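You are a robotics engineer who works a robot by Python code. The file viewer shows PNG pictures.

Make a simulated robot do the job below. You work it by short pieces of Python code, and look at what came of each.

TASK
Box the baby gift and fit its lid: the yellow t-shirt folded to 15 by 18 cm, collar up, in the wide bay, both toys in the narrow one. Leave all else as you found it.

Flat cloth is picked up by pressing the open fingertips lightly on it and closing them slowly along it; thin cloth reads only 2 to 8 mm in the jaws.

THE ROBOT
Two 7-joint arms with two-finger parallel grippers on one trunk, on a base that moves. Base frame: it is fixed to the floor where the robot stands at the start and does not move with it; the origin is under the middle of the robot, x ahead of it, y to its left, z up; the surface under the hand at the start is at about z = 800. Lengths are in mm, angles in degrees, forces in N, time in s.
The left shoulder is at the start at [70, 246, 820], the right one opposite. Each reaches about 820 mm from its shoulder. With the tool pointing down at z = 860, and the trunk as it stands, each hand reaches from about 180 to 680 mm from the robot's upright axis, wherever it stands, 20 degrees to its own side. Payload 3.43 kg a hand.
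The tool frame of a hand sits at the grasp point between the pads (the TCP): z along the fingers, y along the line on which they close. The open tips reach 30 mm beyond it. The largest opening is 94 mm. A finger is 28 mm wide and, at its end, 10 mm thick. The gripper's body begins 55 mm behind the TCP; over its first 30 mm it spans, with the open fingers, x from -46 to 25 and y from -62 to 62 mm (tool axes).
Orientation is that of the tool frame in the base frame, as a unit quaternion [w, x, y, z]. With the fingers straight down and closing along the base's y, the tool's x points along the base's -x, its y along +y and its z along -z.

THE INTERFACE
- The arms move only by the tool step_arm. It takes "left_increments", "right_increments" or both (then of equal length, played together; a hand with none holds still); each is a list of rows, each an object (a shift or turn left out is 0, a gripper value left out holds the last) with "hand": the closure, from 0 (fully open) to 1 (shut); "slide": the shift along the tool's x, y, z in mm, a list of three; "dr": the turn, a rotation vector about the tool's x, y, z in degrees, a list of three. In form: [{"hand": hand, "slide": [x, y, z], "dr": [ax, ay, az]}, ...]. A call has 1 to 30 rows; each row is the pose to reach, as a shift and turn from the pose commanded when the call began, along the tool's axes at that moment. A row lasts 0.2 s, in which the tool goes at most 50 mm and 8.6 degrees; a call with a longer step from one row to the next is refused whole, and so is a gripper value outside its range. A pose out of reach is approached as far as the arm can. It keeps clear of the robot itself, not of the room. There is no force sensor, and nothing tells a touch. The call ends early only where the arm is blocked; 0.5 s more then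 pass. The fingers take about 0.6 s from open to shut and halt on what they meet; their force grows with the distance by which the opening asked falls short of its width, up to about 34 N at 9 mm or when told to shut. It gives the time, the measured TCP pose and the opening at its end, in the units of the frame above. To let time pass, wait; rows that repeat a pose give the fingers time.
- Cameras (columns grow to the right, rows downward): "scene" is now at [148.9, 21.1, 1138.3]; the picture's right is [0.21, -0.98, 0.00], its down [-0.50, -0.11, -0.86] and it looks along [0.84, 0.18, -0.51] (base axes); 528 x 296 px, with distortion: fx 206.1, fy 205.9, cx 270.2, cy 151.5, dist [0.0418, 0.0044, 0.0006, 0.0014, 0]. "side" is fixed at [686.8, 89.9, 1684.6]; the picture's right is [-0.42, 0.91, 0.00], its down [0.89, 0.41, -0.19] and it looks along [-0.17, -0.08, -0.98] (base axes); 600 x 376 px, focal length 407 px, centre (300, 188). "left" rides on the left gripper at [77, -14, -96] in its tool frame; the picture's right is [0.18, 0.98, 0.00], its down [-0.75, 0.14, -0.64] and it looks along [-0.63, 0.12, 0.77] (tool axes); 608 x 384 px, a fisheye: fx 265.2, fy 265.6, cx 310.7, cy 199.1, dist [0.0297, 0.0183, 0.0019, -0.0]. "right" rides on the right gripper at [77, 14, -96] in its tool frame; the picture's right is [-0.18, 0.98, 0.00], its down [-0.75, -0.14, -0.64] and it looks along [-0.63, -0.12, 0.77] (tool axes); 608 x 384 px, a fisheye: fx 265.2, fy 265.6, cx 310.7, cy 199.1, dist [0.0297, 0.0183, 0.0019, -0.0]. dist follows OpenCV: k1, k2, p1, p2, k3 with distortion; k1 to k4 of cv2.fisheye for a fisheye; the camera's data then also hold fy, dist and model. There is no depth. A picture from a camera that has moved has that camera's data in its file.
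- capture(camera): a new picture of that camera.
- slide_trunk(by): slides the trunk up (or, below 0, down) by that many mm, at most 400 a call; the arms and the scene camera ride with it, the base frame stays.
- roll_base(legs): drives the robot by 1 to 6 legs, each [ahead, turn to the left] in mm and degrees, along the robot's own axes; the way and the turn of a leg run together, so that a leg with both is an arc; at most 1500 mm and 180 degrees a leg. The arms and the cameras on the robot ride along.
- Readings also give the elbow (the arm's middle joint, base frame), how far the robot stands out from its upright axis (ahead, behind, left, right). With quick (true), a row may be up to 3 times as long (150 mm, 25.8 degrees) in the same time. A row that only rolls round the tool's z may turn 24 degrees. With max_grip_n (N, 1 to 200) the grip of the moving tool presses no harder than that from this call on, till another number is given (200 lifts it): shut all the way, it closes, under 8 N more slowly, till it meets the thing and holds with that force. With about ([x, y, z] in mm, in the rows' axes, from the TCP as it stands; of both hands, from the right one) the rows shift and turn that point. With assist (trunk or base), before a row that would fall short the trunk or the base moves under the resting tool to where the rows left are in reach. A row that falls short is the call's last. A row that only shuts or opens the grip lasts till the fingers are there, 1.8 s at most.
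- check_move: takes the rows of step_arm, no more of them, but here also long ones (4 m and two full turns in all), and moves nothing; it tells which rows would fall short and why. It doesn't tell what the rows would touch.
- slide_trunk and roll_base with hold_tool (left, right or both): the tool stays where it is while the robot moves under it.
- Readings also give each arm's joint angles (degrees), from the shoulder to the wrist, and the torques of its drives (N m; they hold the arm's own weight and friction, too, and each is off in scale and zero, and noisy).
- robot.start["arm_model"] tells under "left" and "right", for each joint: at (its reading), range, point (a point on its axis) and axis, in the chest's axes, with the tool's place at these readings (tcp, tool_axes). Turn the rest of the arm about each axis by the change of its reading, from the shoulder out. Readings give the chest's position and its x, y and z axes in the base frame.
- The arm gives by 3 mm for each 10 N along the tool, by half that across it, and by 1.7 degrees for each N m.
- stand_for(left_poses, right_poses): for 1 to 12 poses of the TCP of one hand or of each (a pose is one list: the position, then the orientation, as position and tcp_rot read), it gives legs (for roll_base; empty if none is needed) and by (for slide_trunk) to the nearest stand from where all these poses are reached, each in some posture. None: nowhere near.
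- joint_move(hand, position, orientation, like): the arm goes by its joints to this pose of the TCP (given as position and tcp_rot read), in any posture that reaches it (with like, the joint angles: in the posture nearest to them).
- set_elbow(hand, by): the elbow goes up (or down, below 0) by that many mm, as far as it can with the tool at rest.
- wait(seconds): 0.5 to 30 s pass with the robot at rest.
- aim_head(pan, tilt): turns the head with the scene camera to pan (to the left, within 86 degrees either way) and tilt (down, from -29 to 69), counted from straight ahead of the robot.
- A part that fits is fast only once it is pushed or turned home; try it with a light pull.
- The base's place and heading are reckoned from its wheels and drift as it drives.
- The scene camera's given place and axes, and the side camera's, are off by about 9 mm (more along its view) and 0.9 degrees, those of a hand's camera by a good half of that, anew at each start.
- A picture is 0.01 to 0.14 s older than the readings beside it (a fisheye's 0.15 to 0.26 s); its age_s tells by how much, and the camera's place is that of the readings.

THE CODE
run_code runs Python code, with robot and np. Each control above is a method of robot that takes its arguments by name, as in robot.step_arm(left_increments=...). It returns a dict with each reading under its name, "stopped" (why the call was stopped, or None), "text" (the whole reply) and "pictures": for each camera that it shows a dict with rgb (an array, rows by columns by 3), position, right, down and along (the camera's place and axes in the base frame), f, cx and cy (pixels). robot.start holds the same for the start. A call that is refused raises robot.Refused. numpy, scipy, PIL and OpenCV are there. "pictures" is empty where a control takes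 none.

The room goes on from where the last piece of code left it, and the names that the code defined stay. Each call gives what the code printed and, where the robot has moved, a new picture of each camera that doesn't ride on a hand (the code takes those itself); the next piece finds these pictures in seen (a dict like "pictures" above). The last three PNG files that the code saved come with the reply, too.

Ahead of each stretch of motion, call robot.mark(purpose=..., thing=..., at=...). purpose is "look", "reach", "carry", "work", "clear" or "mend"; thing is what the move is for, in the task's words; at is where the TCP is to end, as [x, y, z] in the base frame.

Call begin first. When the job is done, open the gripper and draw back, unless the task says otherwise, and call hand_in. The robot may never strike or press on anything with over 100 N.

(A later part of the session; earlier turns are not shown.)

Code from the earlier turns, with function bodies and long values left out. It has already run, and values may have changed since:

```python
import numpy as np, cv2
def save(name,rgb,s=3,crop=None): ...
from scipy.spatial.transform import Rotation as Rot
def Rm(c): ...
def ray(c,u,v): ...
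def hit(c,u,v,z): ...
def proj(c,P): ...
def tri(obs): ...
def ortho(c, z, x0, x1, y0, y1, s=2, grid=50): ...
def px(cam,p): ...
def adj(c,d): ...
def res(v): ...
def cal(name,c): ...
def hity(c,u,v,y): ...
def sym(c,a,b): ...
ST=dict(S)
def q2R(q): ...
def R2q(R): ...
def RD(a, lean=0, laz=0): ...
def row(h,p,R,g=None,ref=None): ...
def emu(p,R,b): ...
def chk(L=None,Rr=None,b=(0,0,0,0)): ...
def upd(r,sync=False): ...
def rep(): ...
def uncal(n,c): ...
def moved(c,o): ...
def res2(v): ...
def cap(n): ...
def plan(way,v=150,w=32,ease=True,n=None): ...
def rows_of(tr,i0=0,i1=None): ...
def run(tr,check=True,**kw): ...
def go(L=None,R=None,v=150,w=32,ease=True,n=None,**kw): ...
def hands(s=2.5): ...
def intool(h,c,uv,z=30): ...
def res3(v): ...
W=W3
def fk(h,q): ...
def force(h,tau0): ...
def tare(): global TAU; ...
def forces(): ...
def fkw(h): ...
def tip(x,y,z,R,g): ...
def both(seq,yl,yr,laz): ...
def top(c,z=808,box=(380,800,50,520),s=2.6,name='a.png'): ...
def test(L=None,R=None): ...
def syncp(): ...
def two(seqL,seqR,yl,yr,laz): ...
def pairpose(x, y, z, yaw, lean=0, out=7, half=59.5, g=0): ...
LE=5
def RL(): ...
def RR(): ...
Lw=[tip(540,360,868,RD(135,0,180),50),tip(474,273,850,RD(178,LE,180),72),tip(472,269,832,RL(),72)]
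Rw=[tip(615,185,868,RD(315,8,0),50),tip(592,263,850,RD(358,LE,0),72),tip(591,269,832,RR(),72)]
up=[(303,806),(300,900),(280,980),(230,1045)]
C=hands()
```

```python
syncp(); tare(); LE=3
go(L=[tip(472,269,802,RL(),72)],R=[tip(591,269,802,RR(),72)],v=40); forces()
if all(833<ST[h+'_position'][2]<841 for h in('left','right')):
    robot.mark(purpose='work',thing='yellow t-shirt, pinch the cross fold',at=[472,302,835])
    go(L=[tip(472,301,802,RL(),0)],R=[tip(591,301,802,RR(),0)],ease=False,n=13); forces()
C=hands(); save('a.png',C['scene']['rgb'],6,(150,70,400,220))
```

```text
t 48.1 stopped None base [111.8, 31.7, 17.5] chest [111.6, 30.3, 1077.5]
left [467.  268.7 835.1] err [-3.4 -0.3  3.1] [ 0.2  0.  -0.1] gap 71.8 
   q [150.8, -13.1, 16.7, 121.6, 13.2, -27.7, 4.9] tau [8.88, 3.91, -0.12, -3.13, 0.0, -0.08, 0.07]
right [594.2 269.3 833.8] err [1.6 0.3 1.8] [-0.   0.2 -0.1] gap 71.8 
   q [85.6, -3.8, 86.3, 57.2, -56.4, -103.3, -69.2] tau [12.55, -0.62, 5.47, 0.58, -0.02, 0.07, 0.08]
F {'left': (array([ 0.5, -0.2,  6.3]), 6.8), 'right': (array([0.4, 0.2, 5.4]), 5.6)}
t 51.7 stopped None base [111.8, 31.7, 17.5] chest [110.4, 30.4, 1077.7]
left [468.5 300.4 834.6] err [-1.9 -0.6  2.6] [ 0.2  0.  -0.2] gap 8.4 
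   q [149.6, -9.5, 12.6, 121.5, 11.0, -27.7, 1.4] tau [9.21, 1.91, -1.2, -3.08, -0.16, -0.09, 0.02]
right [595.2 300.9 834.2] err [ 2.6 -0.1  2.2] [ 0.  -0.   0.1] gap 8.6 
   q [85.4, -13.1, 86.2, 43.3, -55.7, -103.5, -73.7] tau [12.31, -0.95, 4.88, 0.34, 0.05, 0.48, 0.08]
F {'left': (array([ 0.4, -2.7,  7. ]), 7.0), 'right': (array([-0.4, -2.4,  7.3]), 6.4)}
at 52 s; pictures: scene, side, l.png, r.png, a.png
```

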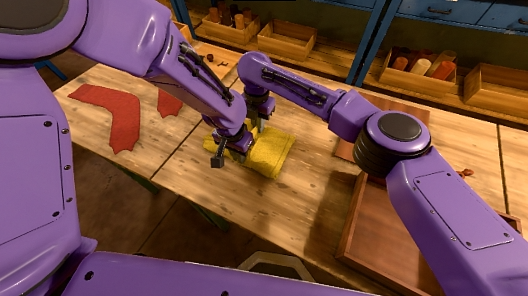

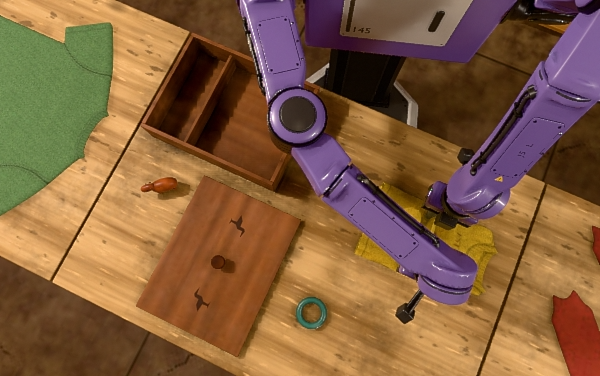

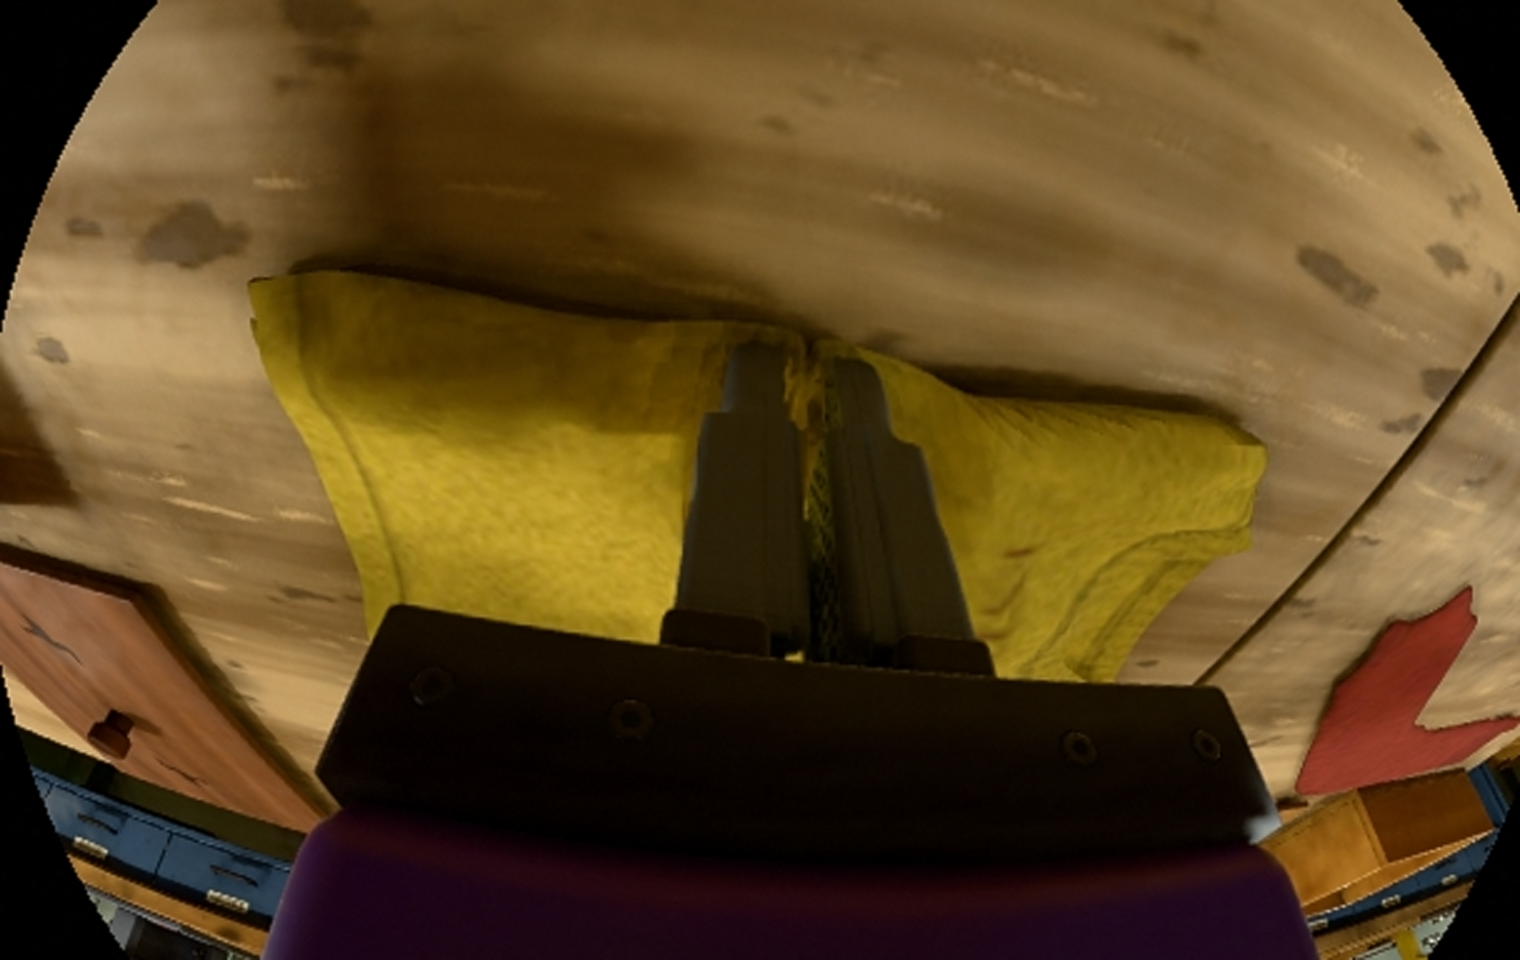

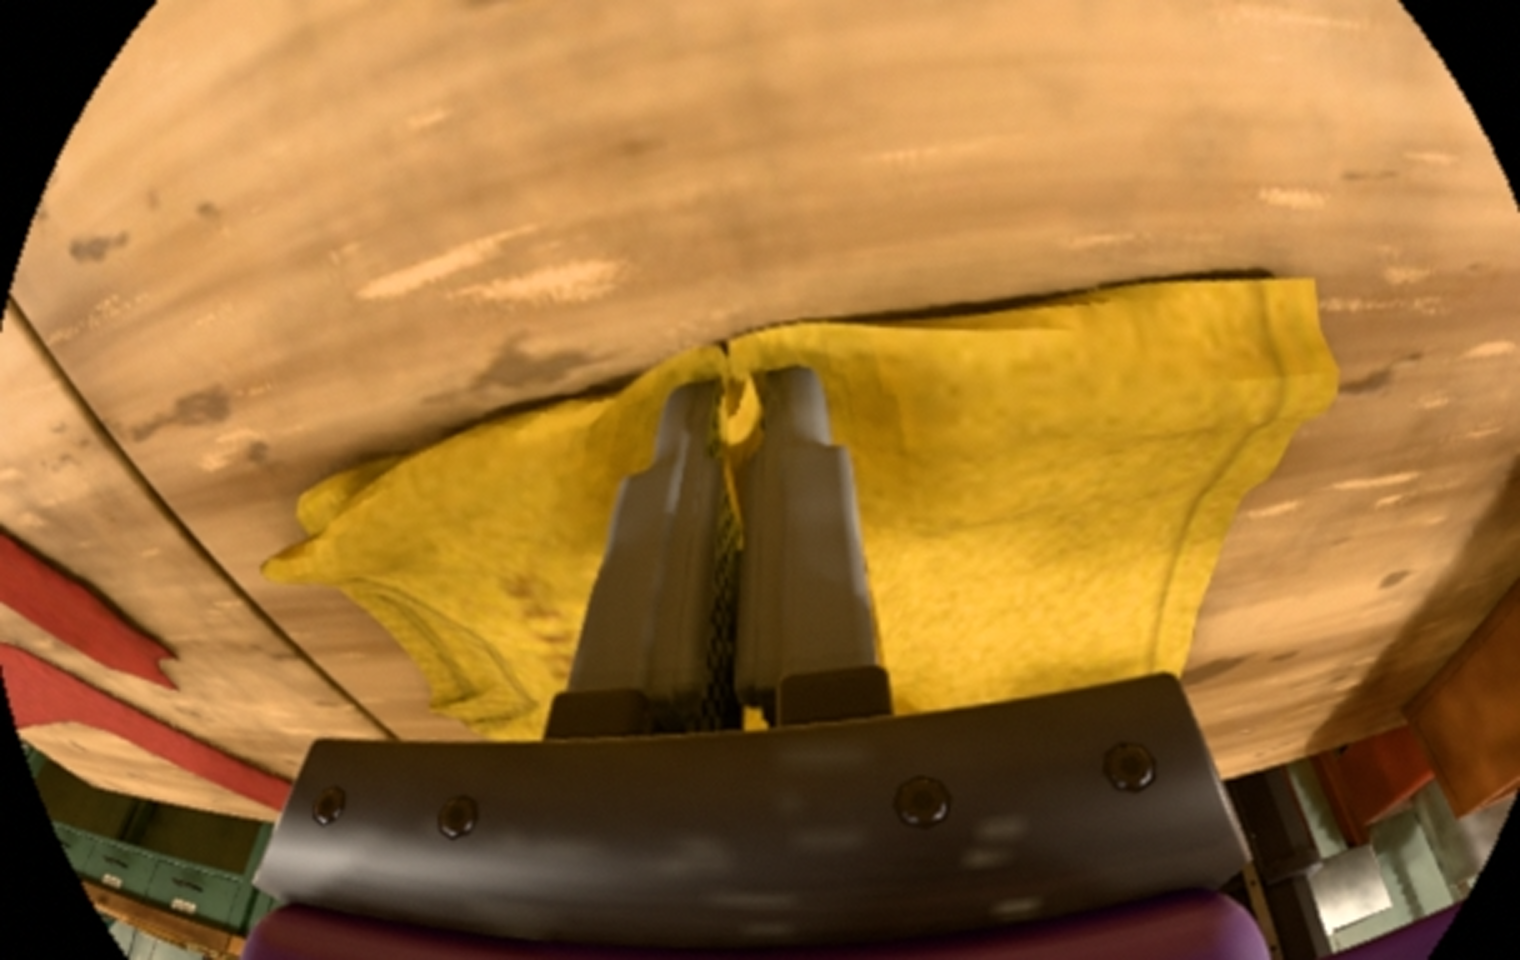

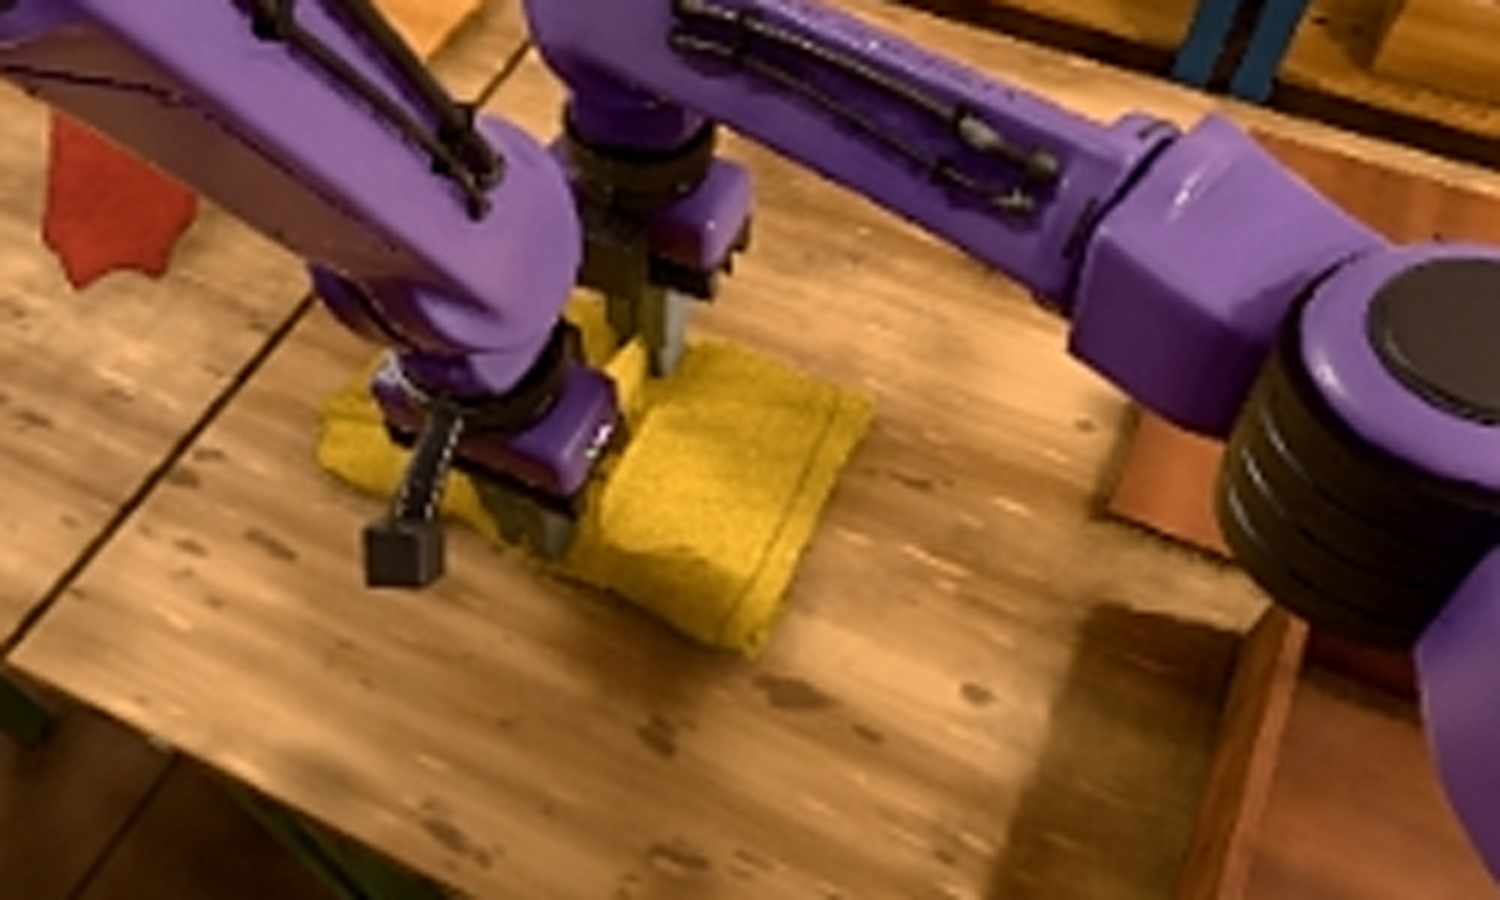

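```python
robot.mark(purpose='carry',thing='yellow t-shirt, folded in half',at=[470,275,1010])
up=[(301,830),(298,900),(275,980)]
go(L=[tip(472.5,y,z,RL(),0) for y,z in up],R=[tip(590.5,y,z,RR(),0) for y,z in up],v=75)
C=hands(); save('a.png',C['scene']['rgb'],6,(150,70,400,220))
```

```text
t 55.2 stopped None base [111.8, 31.7, 17.5] chest [113.0, 30.9, 1078.6]
left [ 468.6  275.6 1006.5] err [-2.3  0.6 -3.5] [ 0.3  0.4 -0.1] gap 8.4 
   q [169.5, 8.1, 24.8, 117.8, 2.0, -63.4, 31.4] tau [9.67, 2.0, 2.12, -6.22, -0.06, -0.07, 0.04]
right [ 594.9  276.1 1007.5] err [ 2.8  1.1 -2.5] [0.  0.6 0. ] gap 8.5 
   q [101.5, -7.4, 94.9, 49.9, -35.8, -125.6, -59.2] tau [14.99, 2.13, 6.98, -0.89, 0.06, 0.04, 0.06]
at 56 s; pictures: scene, side, l.png, r.png, a.png
```

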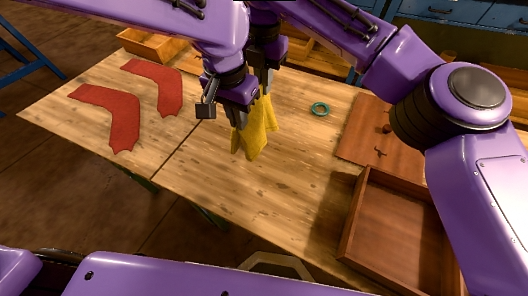

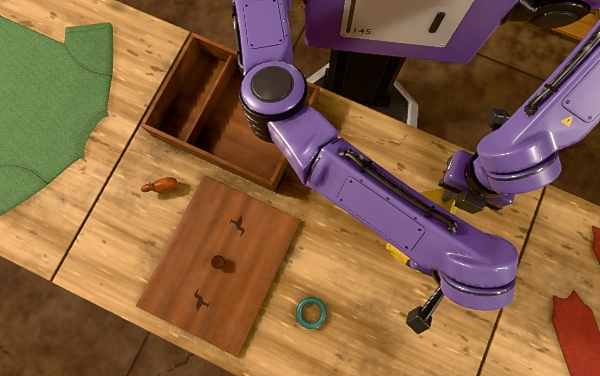

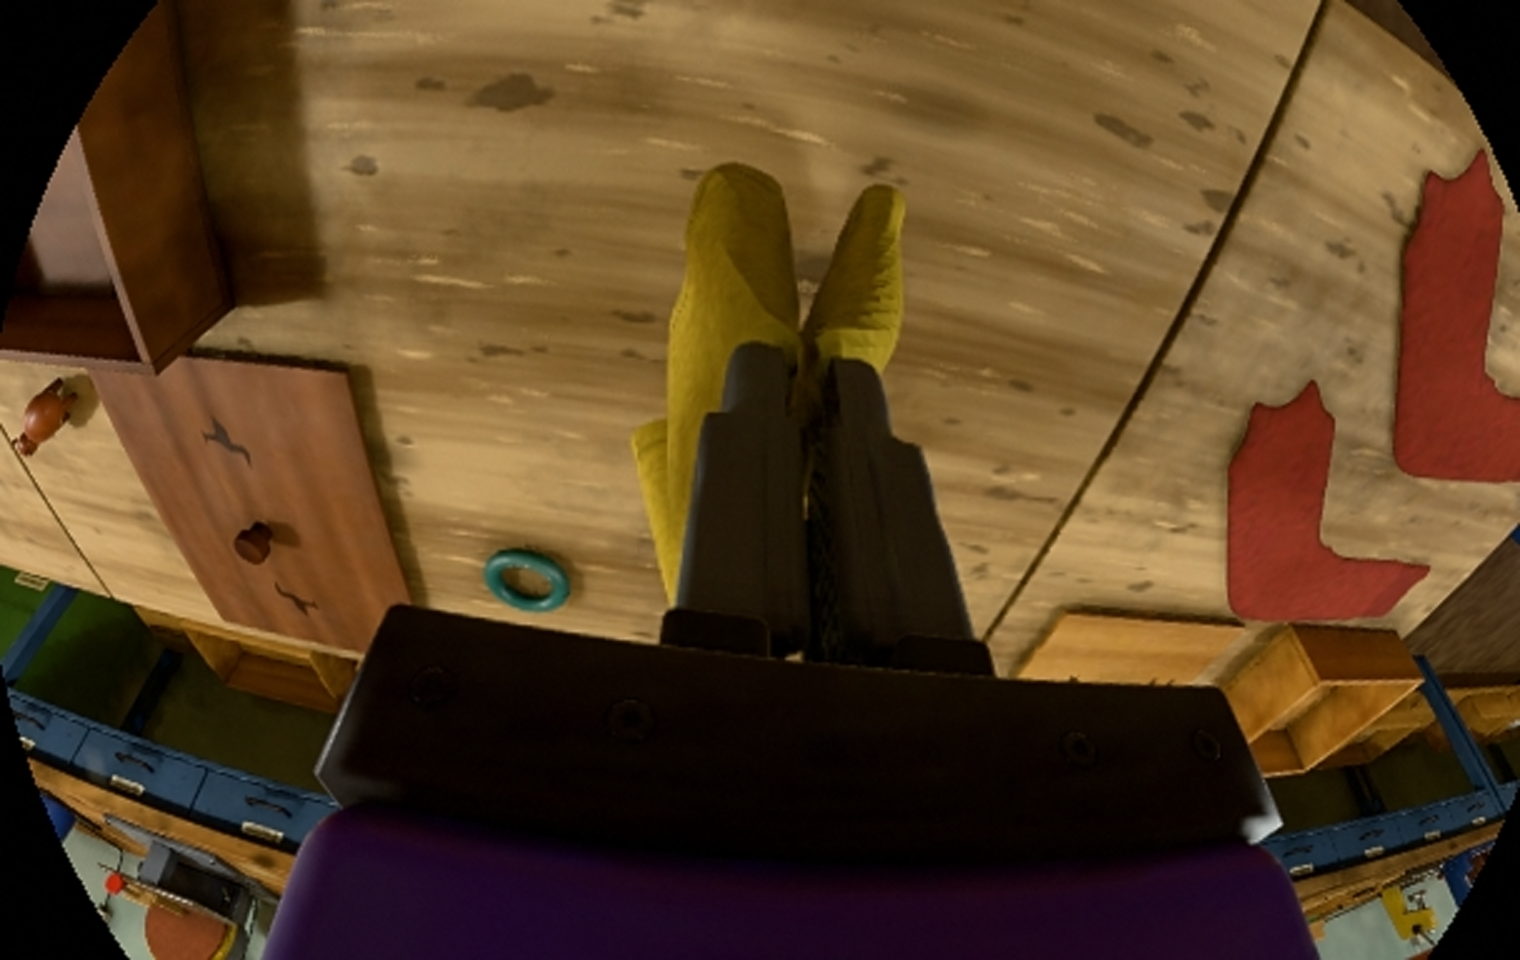

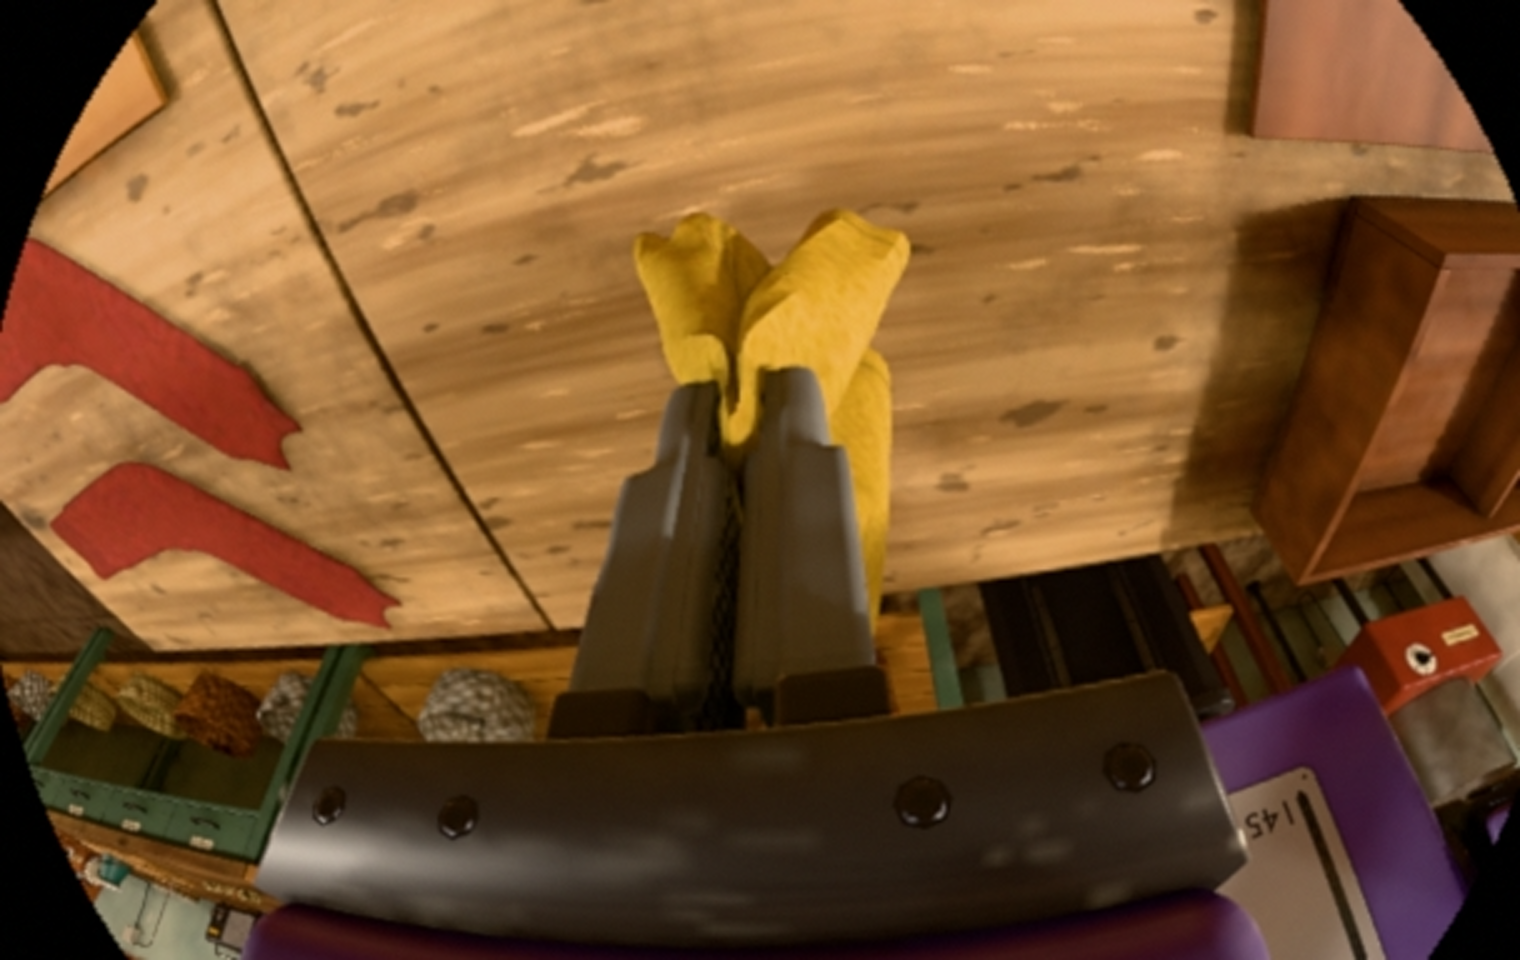

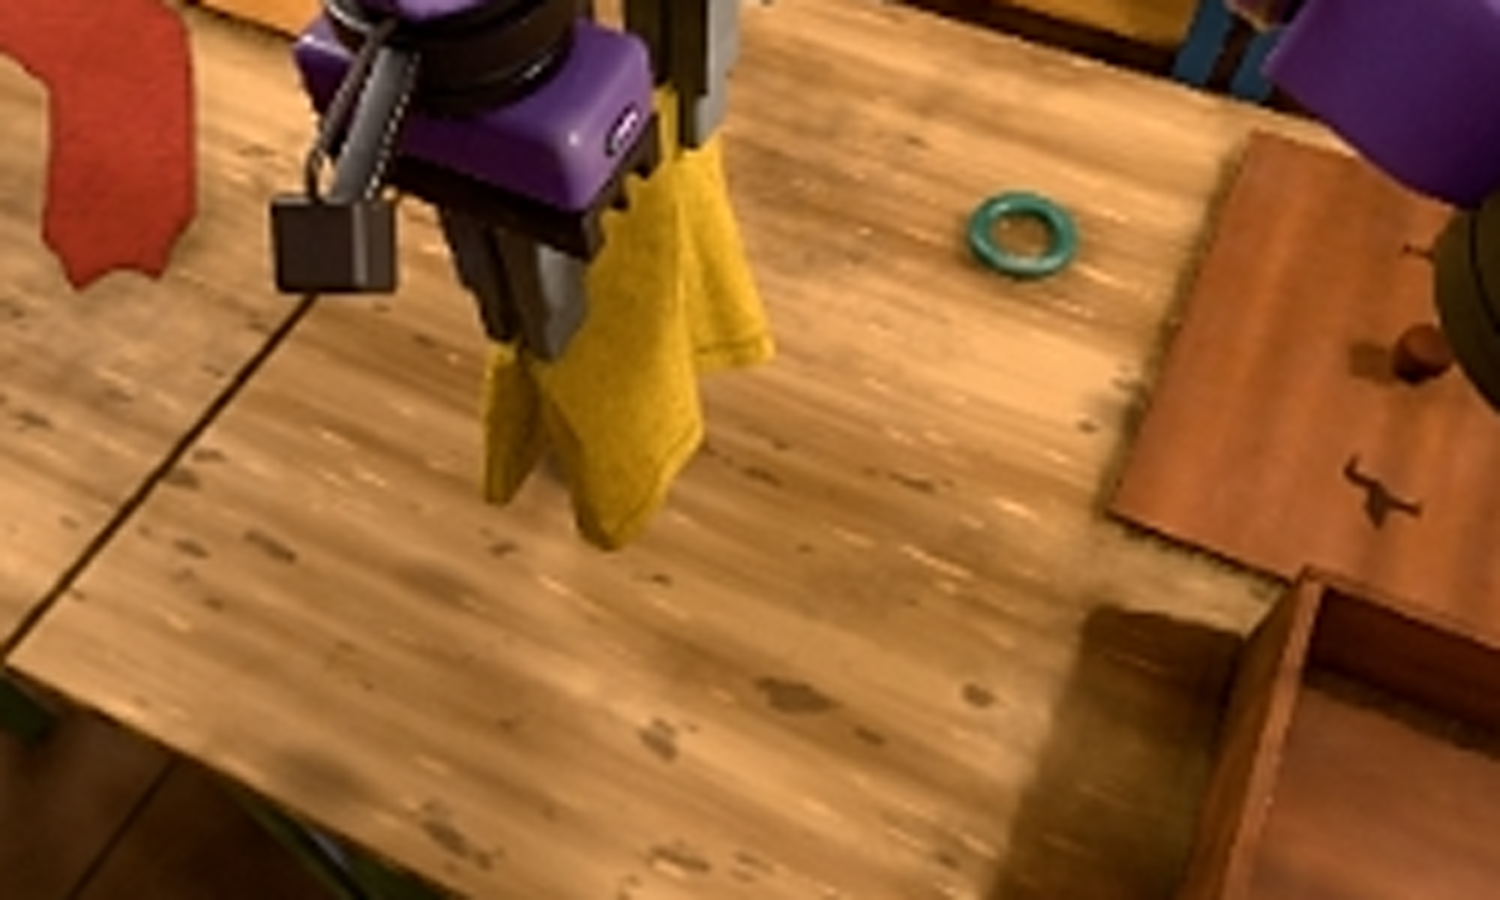

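```python
robot.mark(purpose='carry',thing='yellow t-shirt, to the wide bay',at=[490,120,1067])
r=upd(robot.slide_trunk(by=60),True); rep()
if not r['stopped']:
    r=upd(robot.roll_base(legs=[[-85,-25.5]]),True); rep()
C=hands(); save('a.png',C['scene']['rgb'],3)
```

```text
t 57.7 stopped None base [111.8, 31.7, 17.5] chest [112.5, 30.4, 1137.7]
left [ 468.5  275.6 1065.7] err [0. 0. 0.] [0. 0. 0.] gap 8.4 
   q [169.5, 8.2, 24.8, 118.0, 1.8, -63.2, 31.5] tau [9.83, 1.87, 1.97, -6.02, -0.08, 0.02, 0.05]
right [ 593.5  275.7 1067.1] err [0. 0. 0.] [0. 0. 0.] gap 8.5 
   q [101.7, -7.4, 94.3, 50.0, -35.5, -125.1, -59.6] tau [14.75, 2.13, 7.06, -0.91, 0.06, -0.08, 0.02]
t 60.0 stopped None base [29.3, 24.7, -7.9] chest [27.7, 24.2, 1137.8]
left [ 455.8   93.2 1067. ] err [0. 0. 0.] [0. 0. 0.] gap 8.3 
   q [169.5, 8.2, 24.9, 117.9, 1.9, -63.4, 31.6] tau [10.1, 1.98, 1.82, -6.16, -0.1, 0.0, 0.02]
right [ 569.3   40.6 1068. ] err [0. 0. 0.] [0. 0. 0.] gap 8.4 
   q [102.0, -7.5, 94.1, 49.7, -35.2, -125.0, -59.3] tau [14.99, 1.94, 7.18, -0.94, -0.01, 0.06, 0.07]
at 62 s; pictures: scene, side, l.png, r.png, a.png
```

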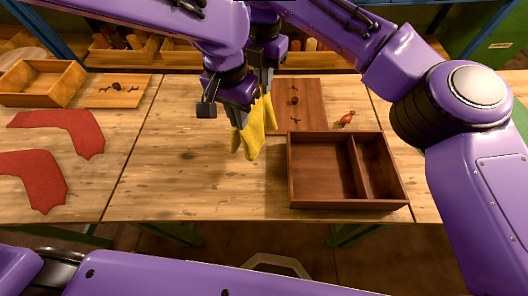

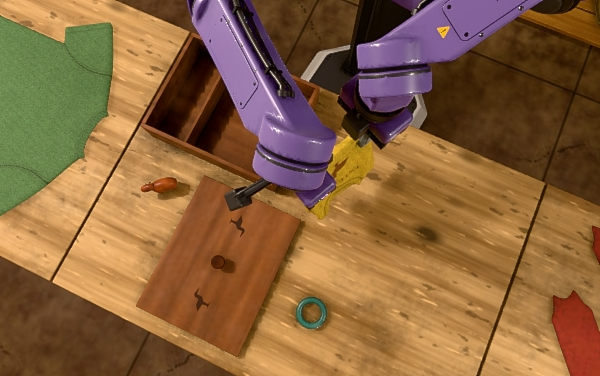

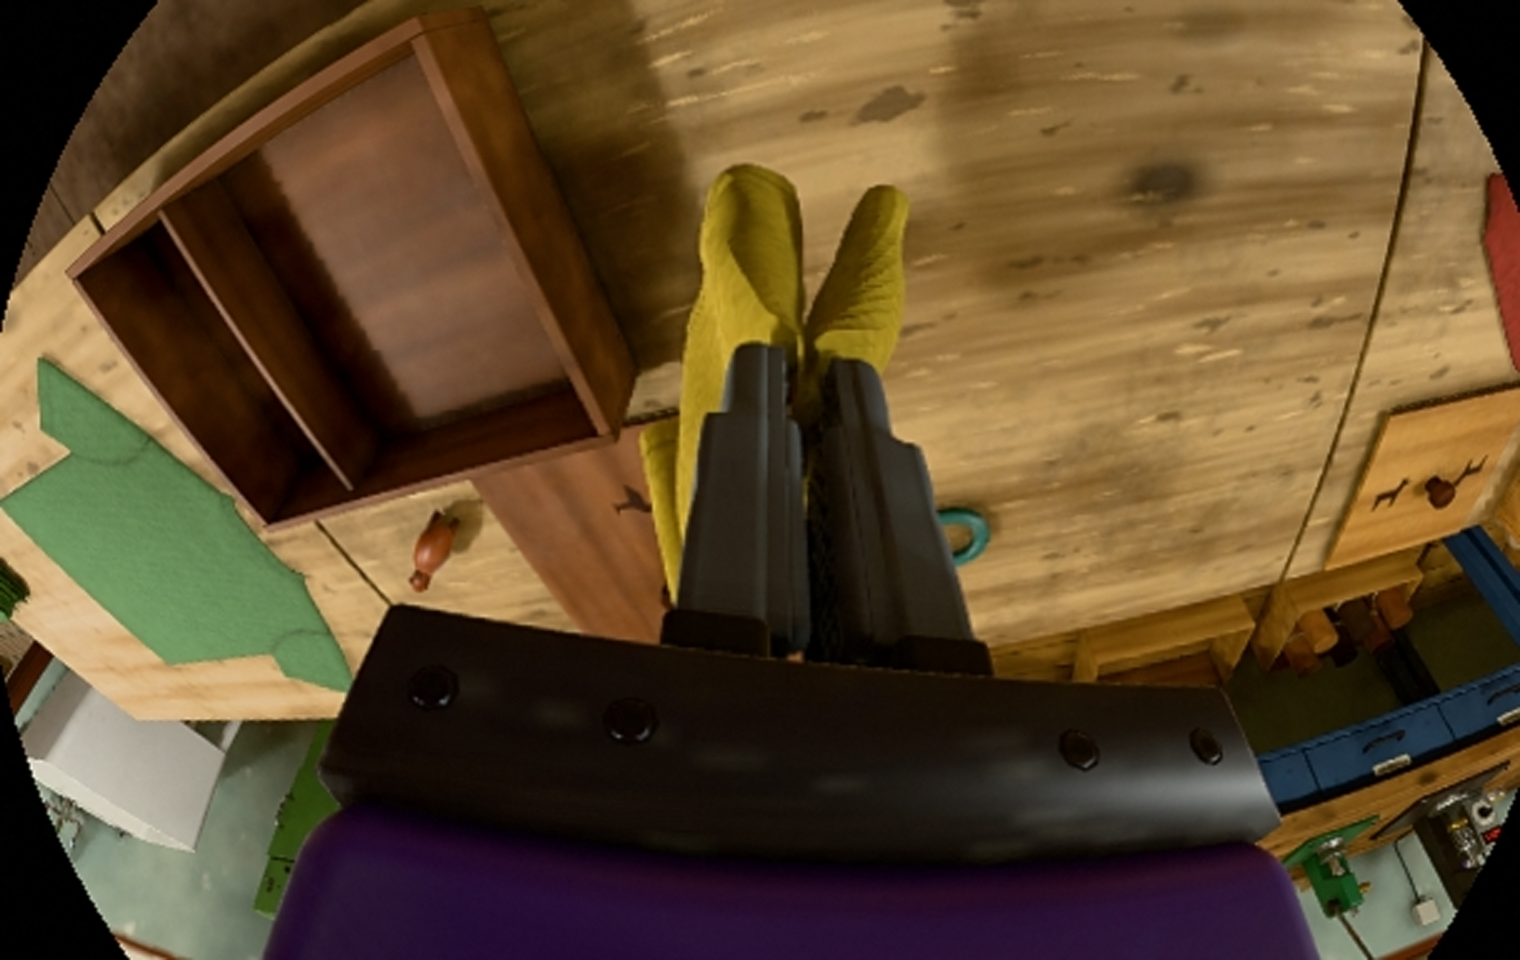

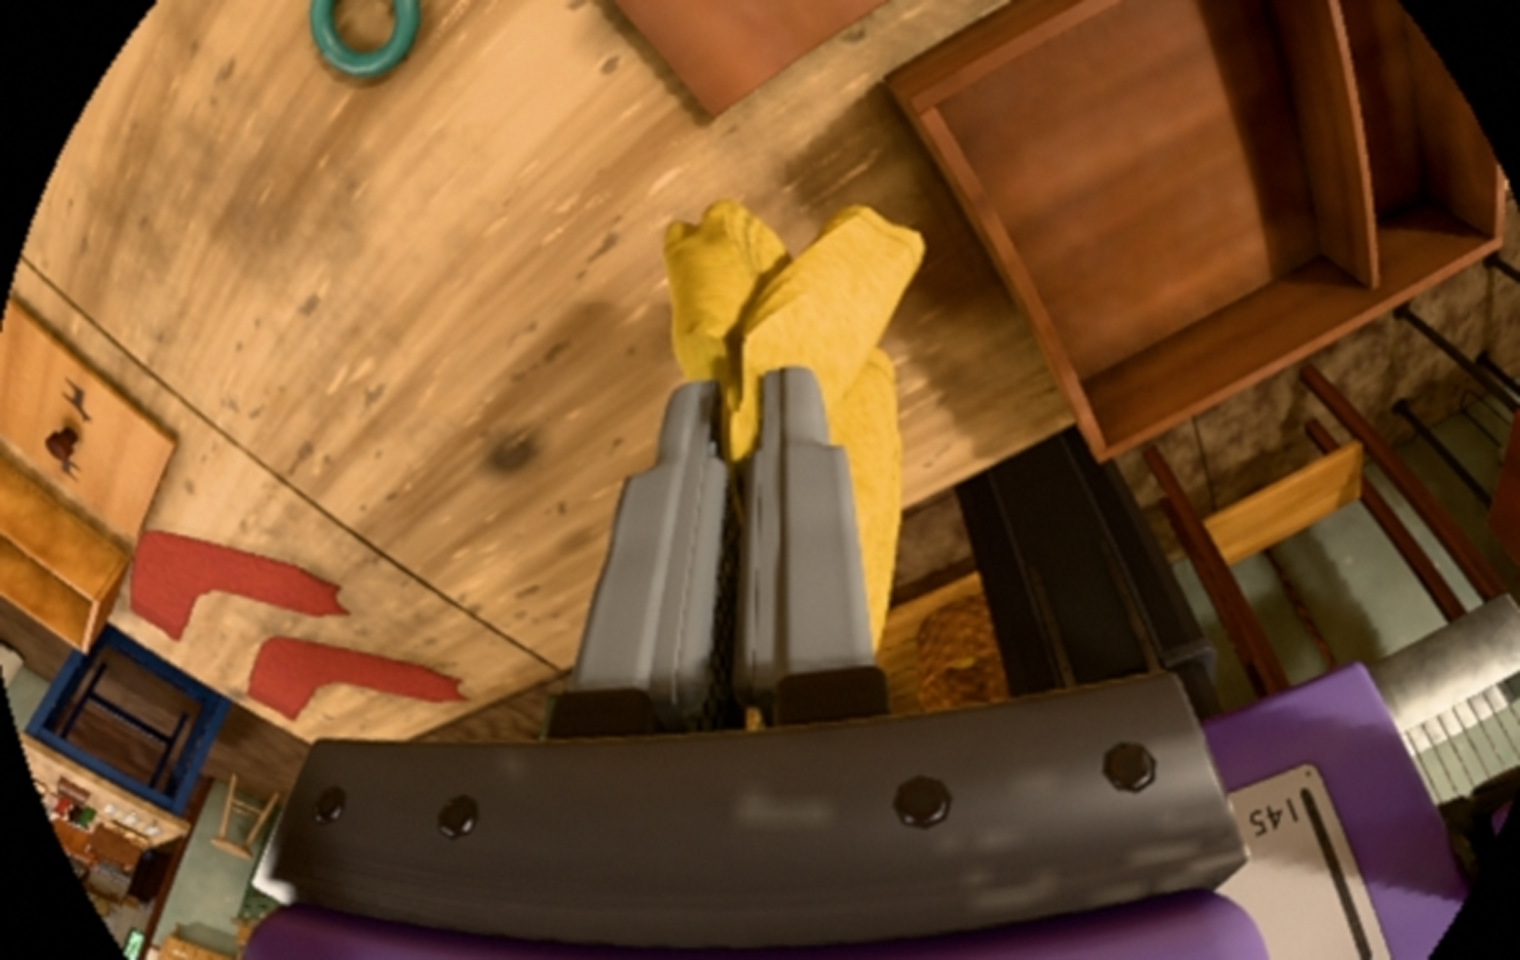

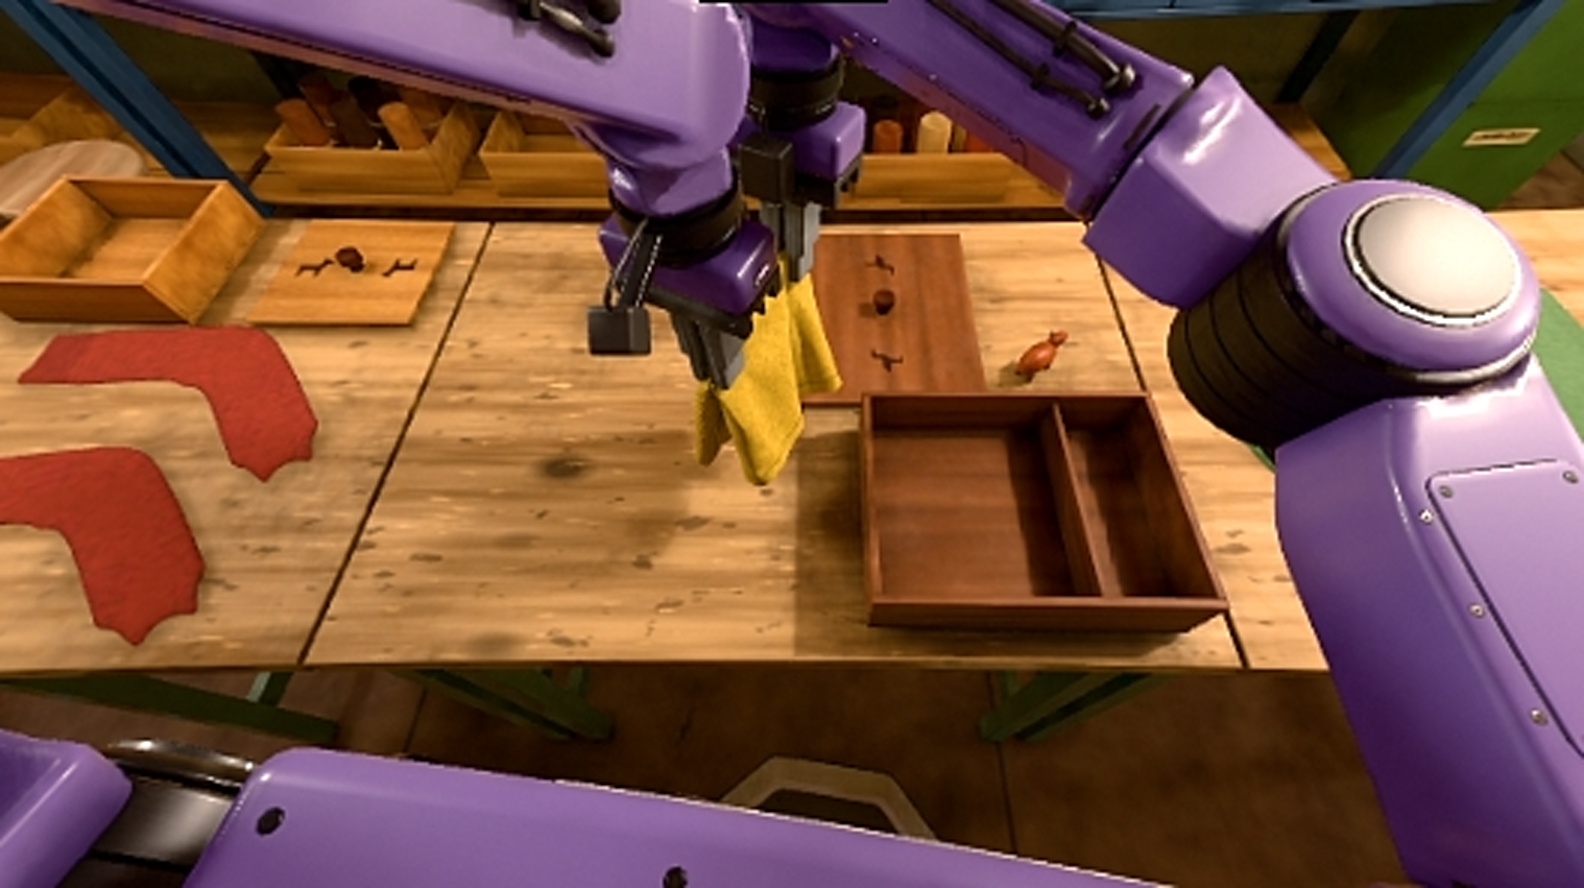

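```python
o4={'bNL':dict(left=(417,20),right=(1103,461),scene=(870,609)),
'bFL':dict(left=(617,440),right=(911,100),scene=(862,393)),
'bNR':dict(left=(66,272),right=(1502,246),scene=(1229,610)),
'bFR':dict(left=(266,531),scene=(1149,392)),
'divF':dict(left=(350,487),scene=(1055,404)),
'divN':dict(left=(164,213),right=(1375,286)),
'lNL':dict(right=(713,116)),
'floorNL':dict(left=(414,55)),'floorFR':dict(left=(378,442)),'floorNR':dict(left=(221,181),right=(1322,256))}
for k,o in o4.items():
    z=W[k][2] if k in W else 809
    print(k,W[k].round(1) if k in W else '',{n:hit(C[n],*px(n,p),z).round(1)[:2].tolist() for n,p in o.items()}, tri([(C[n],*px(n,p)) for n,p in o.items()]) if len(o)>1 else '')
def PP(seq,g=0,half=61): 
    s=[pairpose(q[0],q[1],q[2],q[3],q[4],3,half,q[5] if len(q)>5 else g) for q in seq]; return dict(L=[a[0] for a in s],R=[a[1] for a in s])
YC=-135
path=[(570,-20,1037,35,6),(612,YC,1020,0,15),(608,YC,965,0,15),(540,YC,925,0,20),(470,YC,890,0,24),(430,YC,860,0,25),(396,YC,828,0,25),(380,YC,890,0,15)]
test(**PP(path))
```

```text
bNL [332.7 -29.2 872.1] {'left': [334.1, -33.0], 'right': [331.1, -34.0], 'scene': [327.8, -26.0]} (array([331.1, -31.1, 871. ]), [3.6, 3.0, 5.7])
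bFL [564.4 -30.5 872. ] {'left': [565.6, -31.7], 'right': [566.7, -32.0], 'scene': [565.7, -28.7]} (array([566.2, -30.9, 871.6]), [1.1, 1.2, 2.1])
bNR [ 331.1 -332.4  872. ] {'left': [333.3, -338.3], 'right': [330.6, -337.3], 'scene': [330.1, -332.0]} (array([ 332.2, -334.3,  873. ]), [1.9, 1.3, 3.1])
bFR [ 563.5 -335.2  872.2] {'left': [565.5, -340.3], 'scene': [565.5, -332.5]} (array([ 559.8, -327.4,  880.1]), [0.3, 0.3])
divF [ 555.  -238.2  860.8] {'left': [556.6, -240.3], 'scene': [558.6, -236.9]} (array([ 553.6, -233.9,  866.6]), [0.5, 0.5])
divN [ 342.  -232.   865.5] {'left': [344.4, -232.0], 'right': [347.4, -235.2]} (array([ 343.7, -237.8,  861.3]), [0.6, 0.6])
lNL [598.1  48.7 809. ] {'right': [600.1, 47.9]} 
floorNL  {'left': [340.5, -74.3]} 
floorFR  {'left': [557.3, -244.1]} 
floorNR  {'left': [343.9, -236.4], 'right': [337.7, -236.4]} (array([ 344.1, -231.2,  815.4]), [0.9, 0.9])
every row is in reach
at 62 s; pictures: scene, side
```

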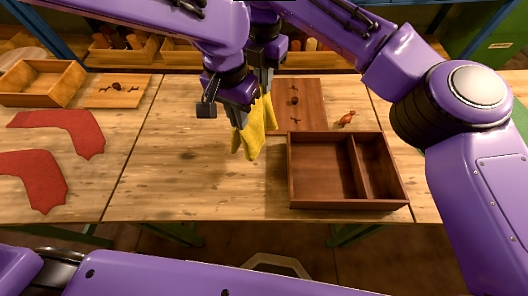

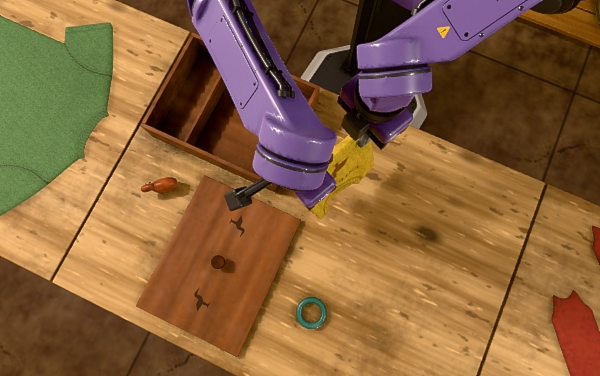

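```python
YC=-138
robot.mark(purpose='carry',thing='yellow t-shirt, to the wide bay',at=[600,-77,995])
go(**PP([(570,-20,1037,35,6),(614,YC+12,1012,3,14),(608,YC,968,0,16)]),v=110,w=25)
C=hands(); save('a.png',C['scene']['rgb'],6,(200,40,450,220))
```

```text
t 66.0 stopped None base [29.4, 24.7, -7.9] chest [28.1, 24.6, 1138.0]
left [596.1 -76.2 995.8] err [-3.6 -0.8 -1. ] [ 0.   0.1 -0.2] gap 8.7 
   q [132.0, -7.8, 38.3, 76.4, -24.0, -59.6, -14.0] tau [17.18, 5.17, 3.37, -6.1, -0.32, 0.12, 0.04]
right [ 601.7 -203.2  997.2] err [ 2.  -2.6  0.4] [-0.4 -0.1 -0.1] gap 7.8 
   q [98.7, 38.6, 85.2, 89.4, -64.7, -92.3, -19.0] tau [14.61, 0.69, 9.71, -1.2, -0.2, 0.19, 0.12]
at 67 s; pictures: scene, side, l.png, r.png, a.png
```

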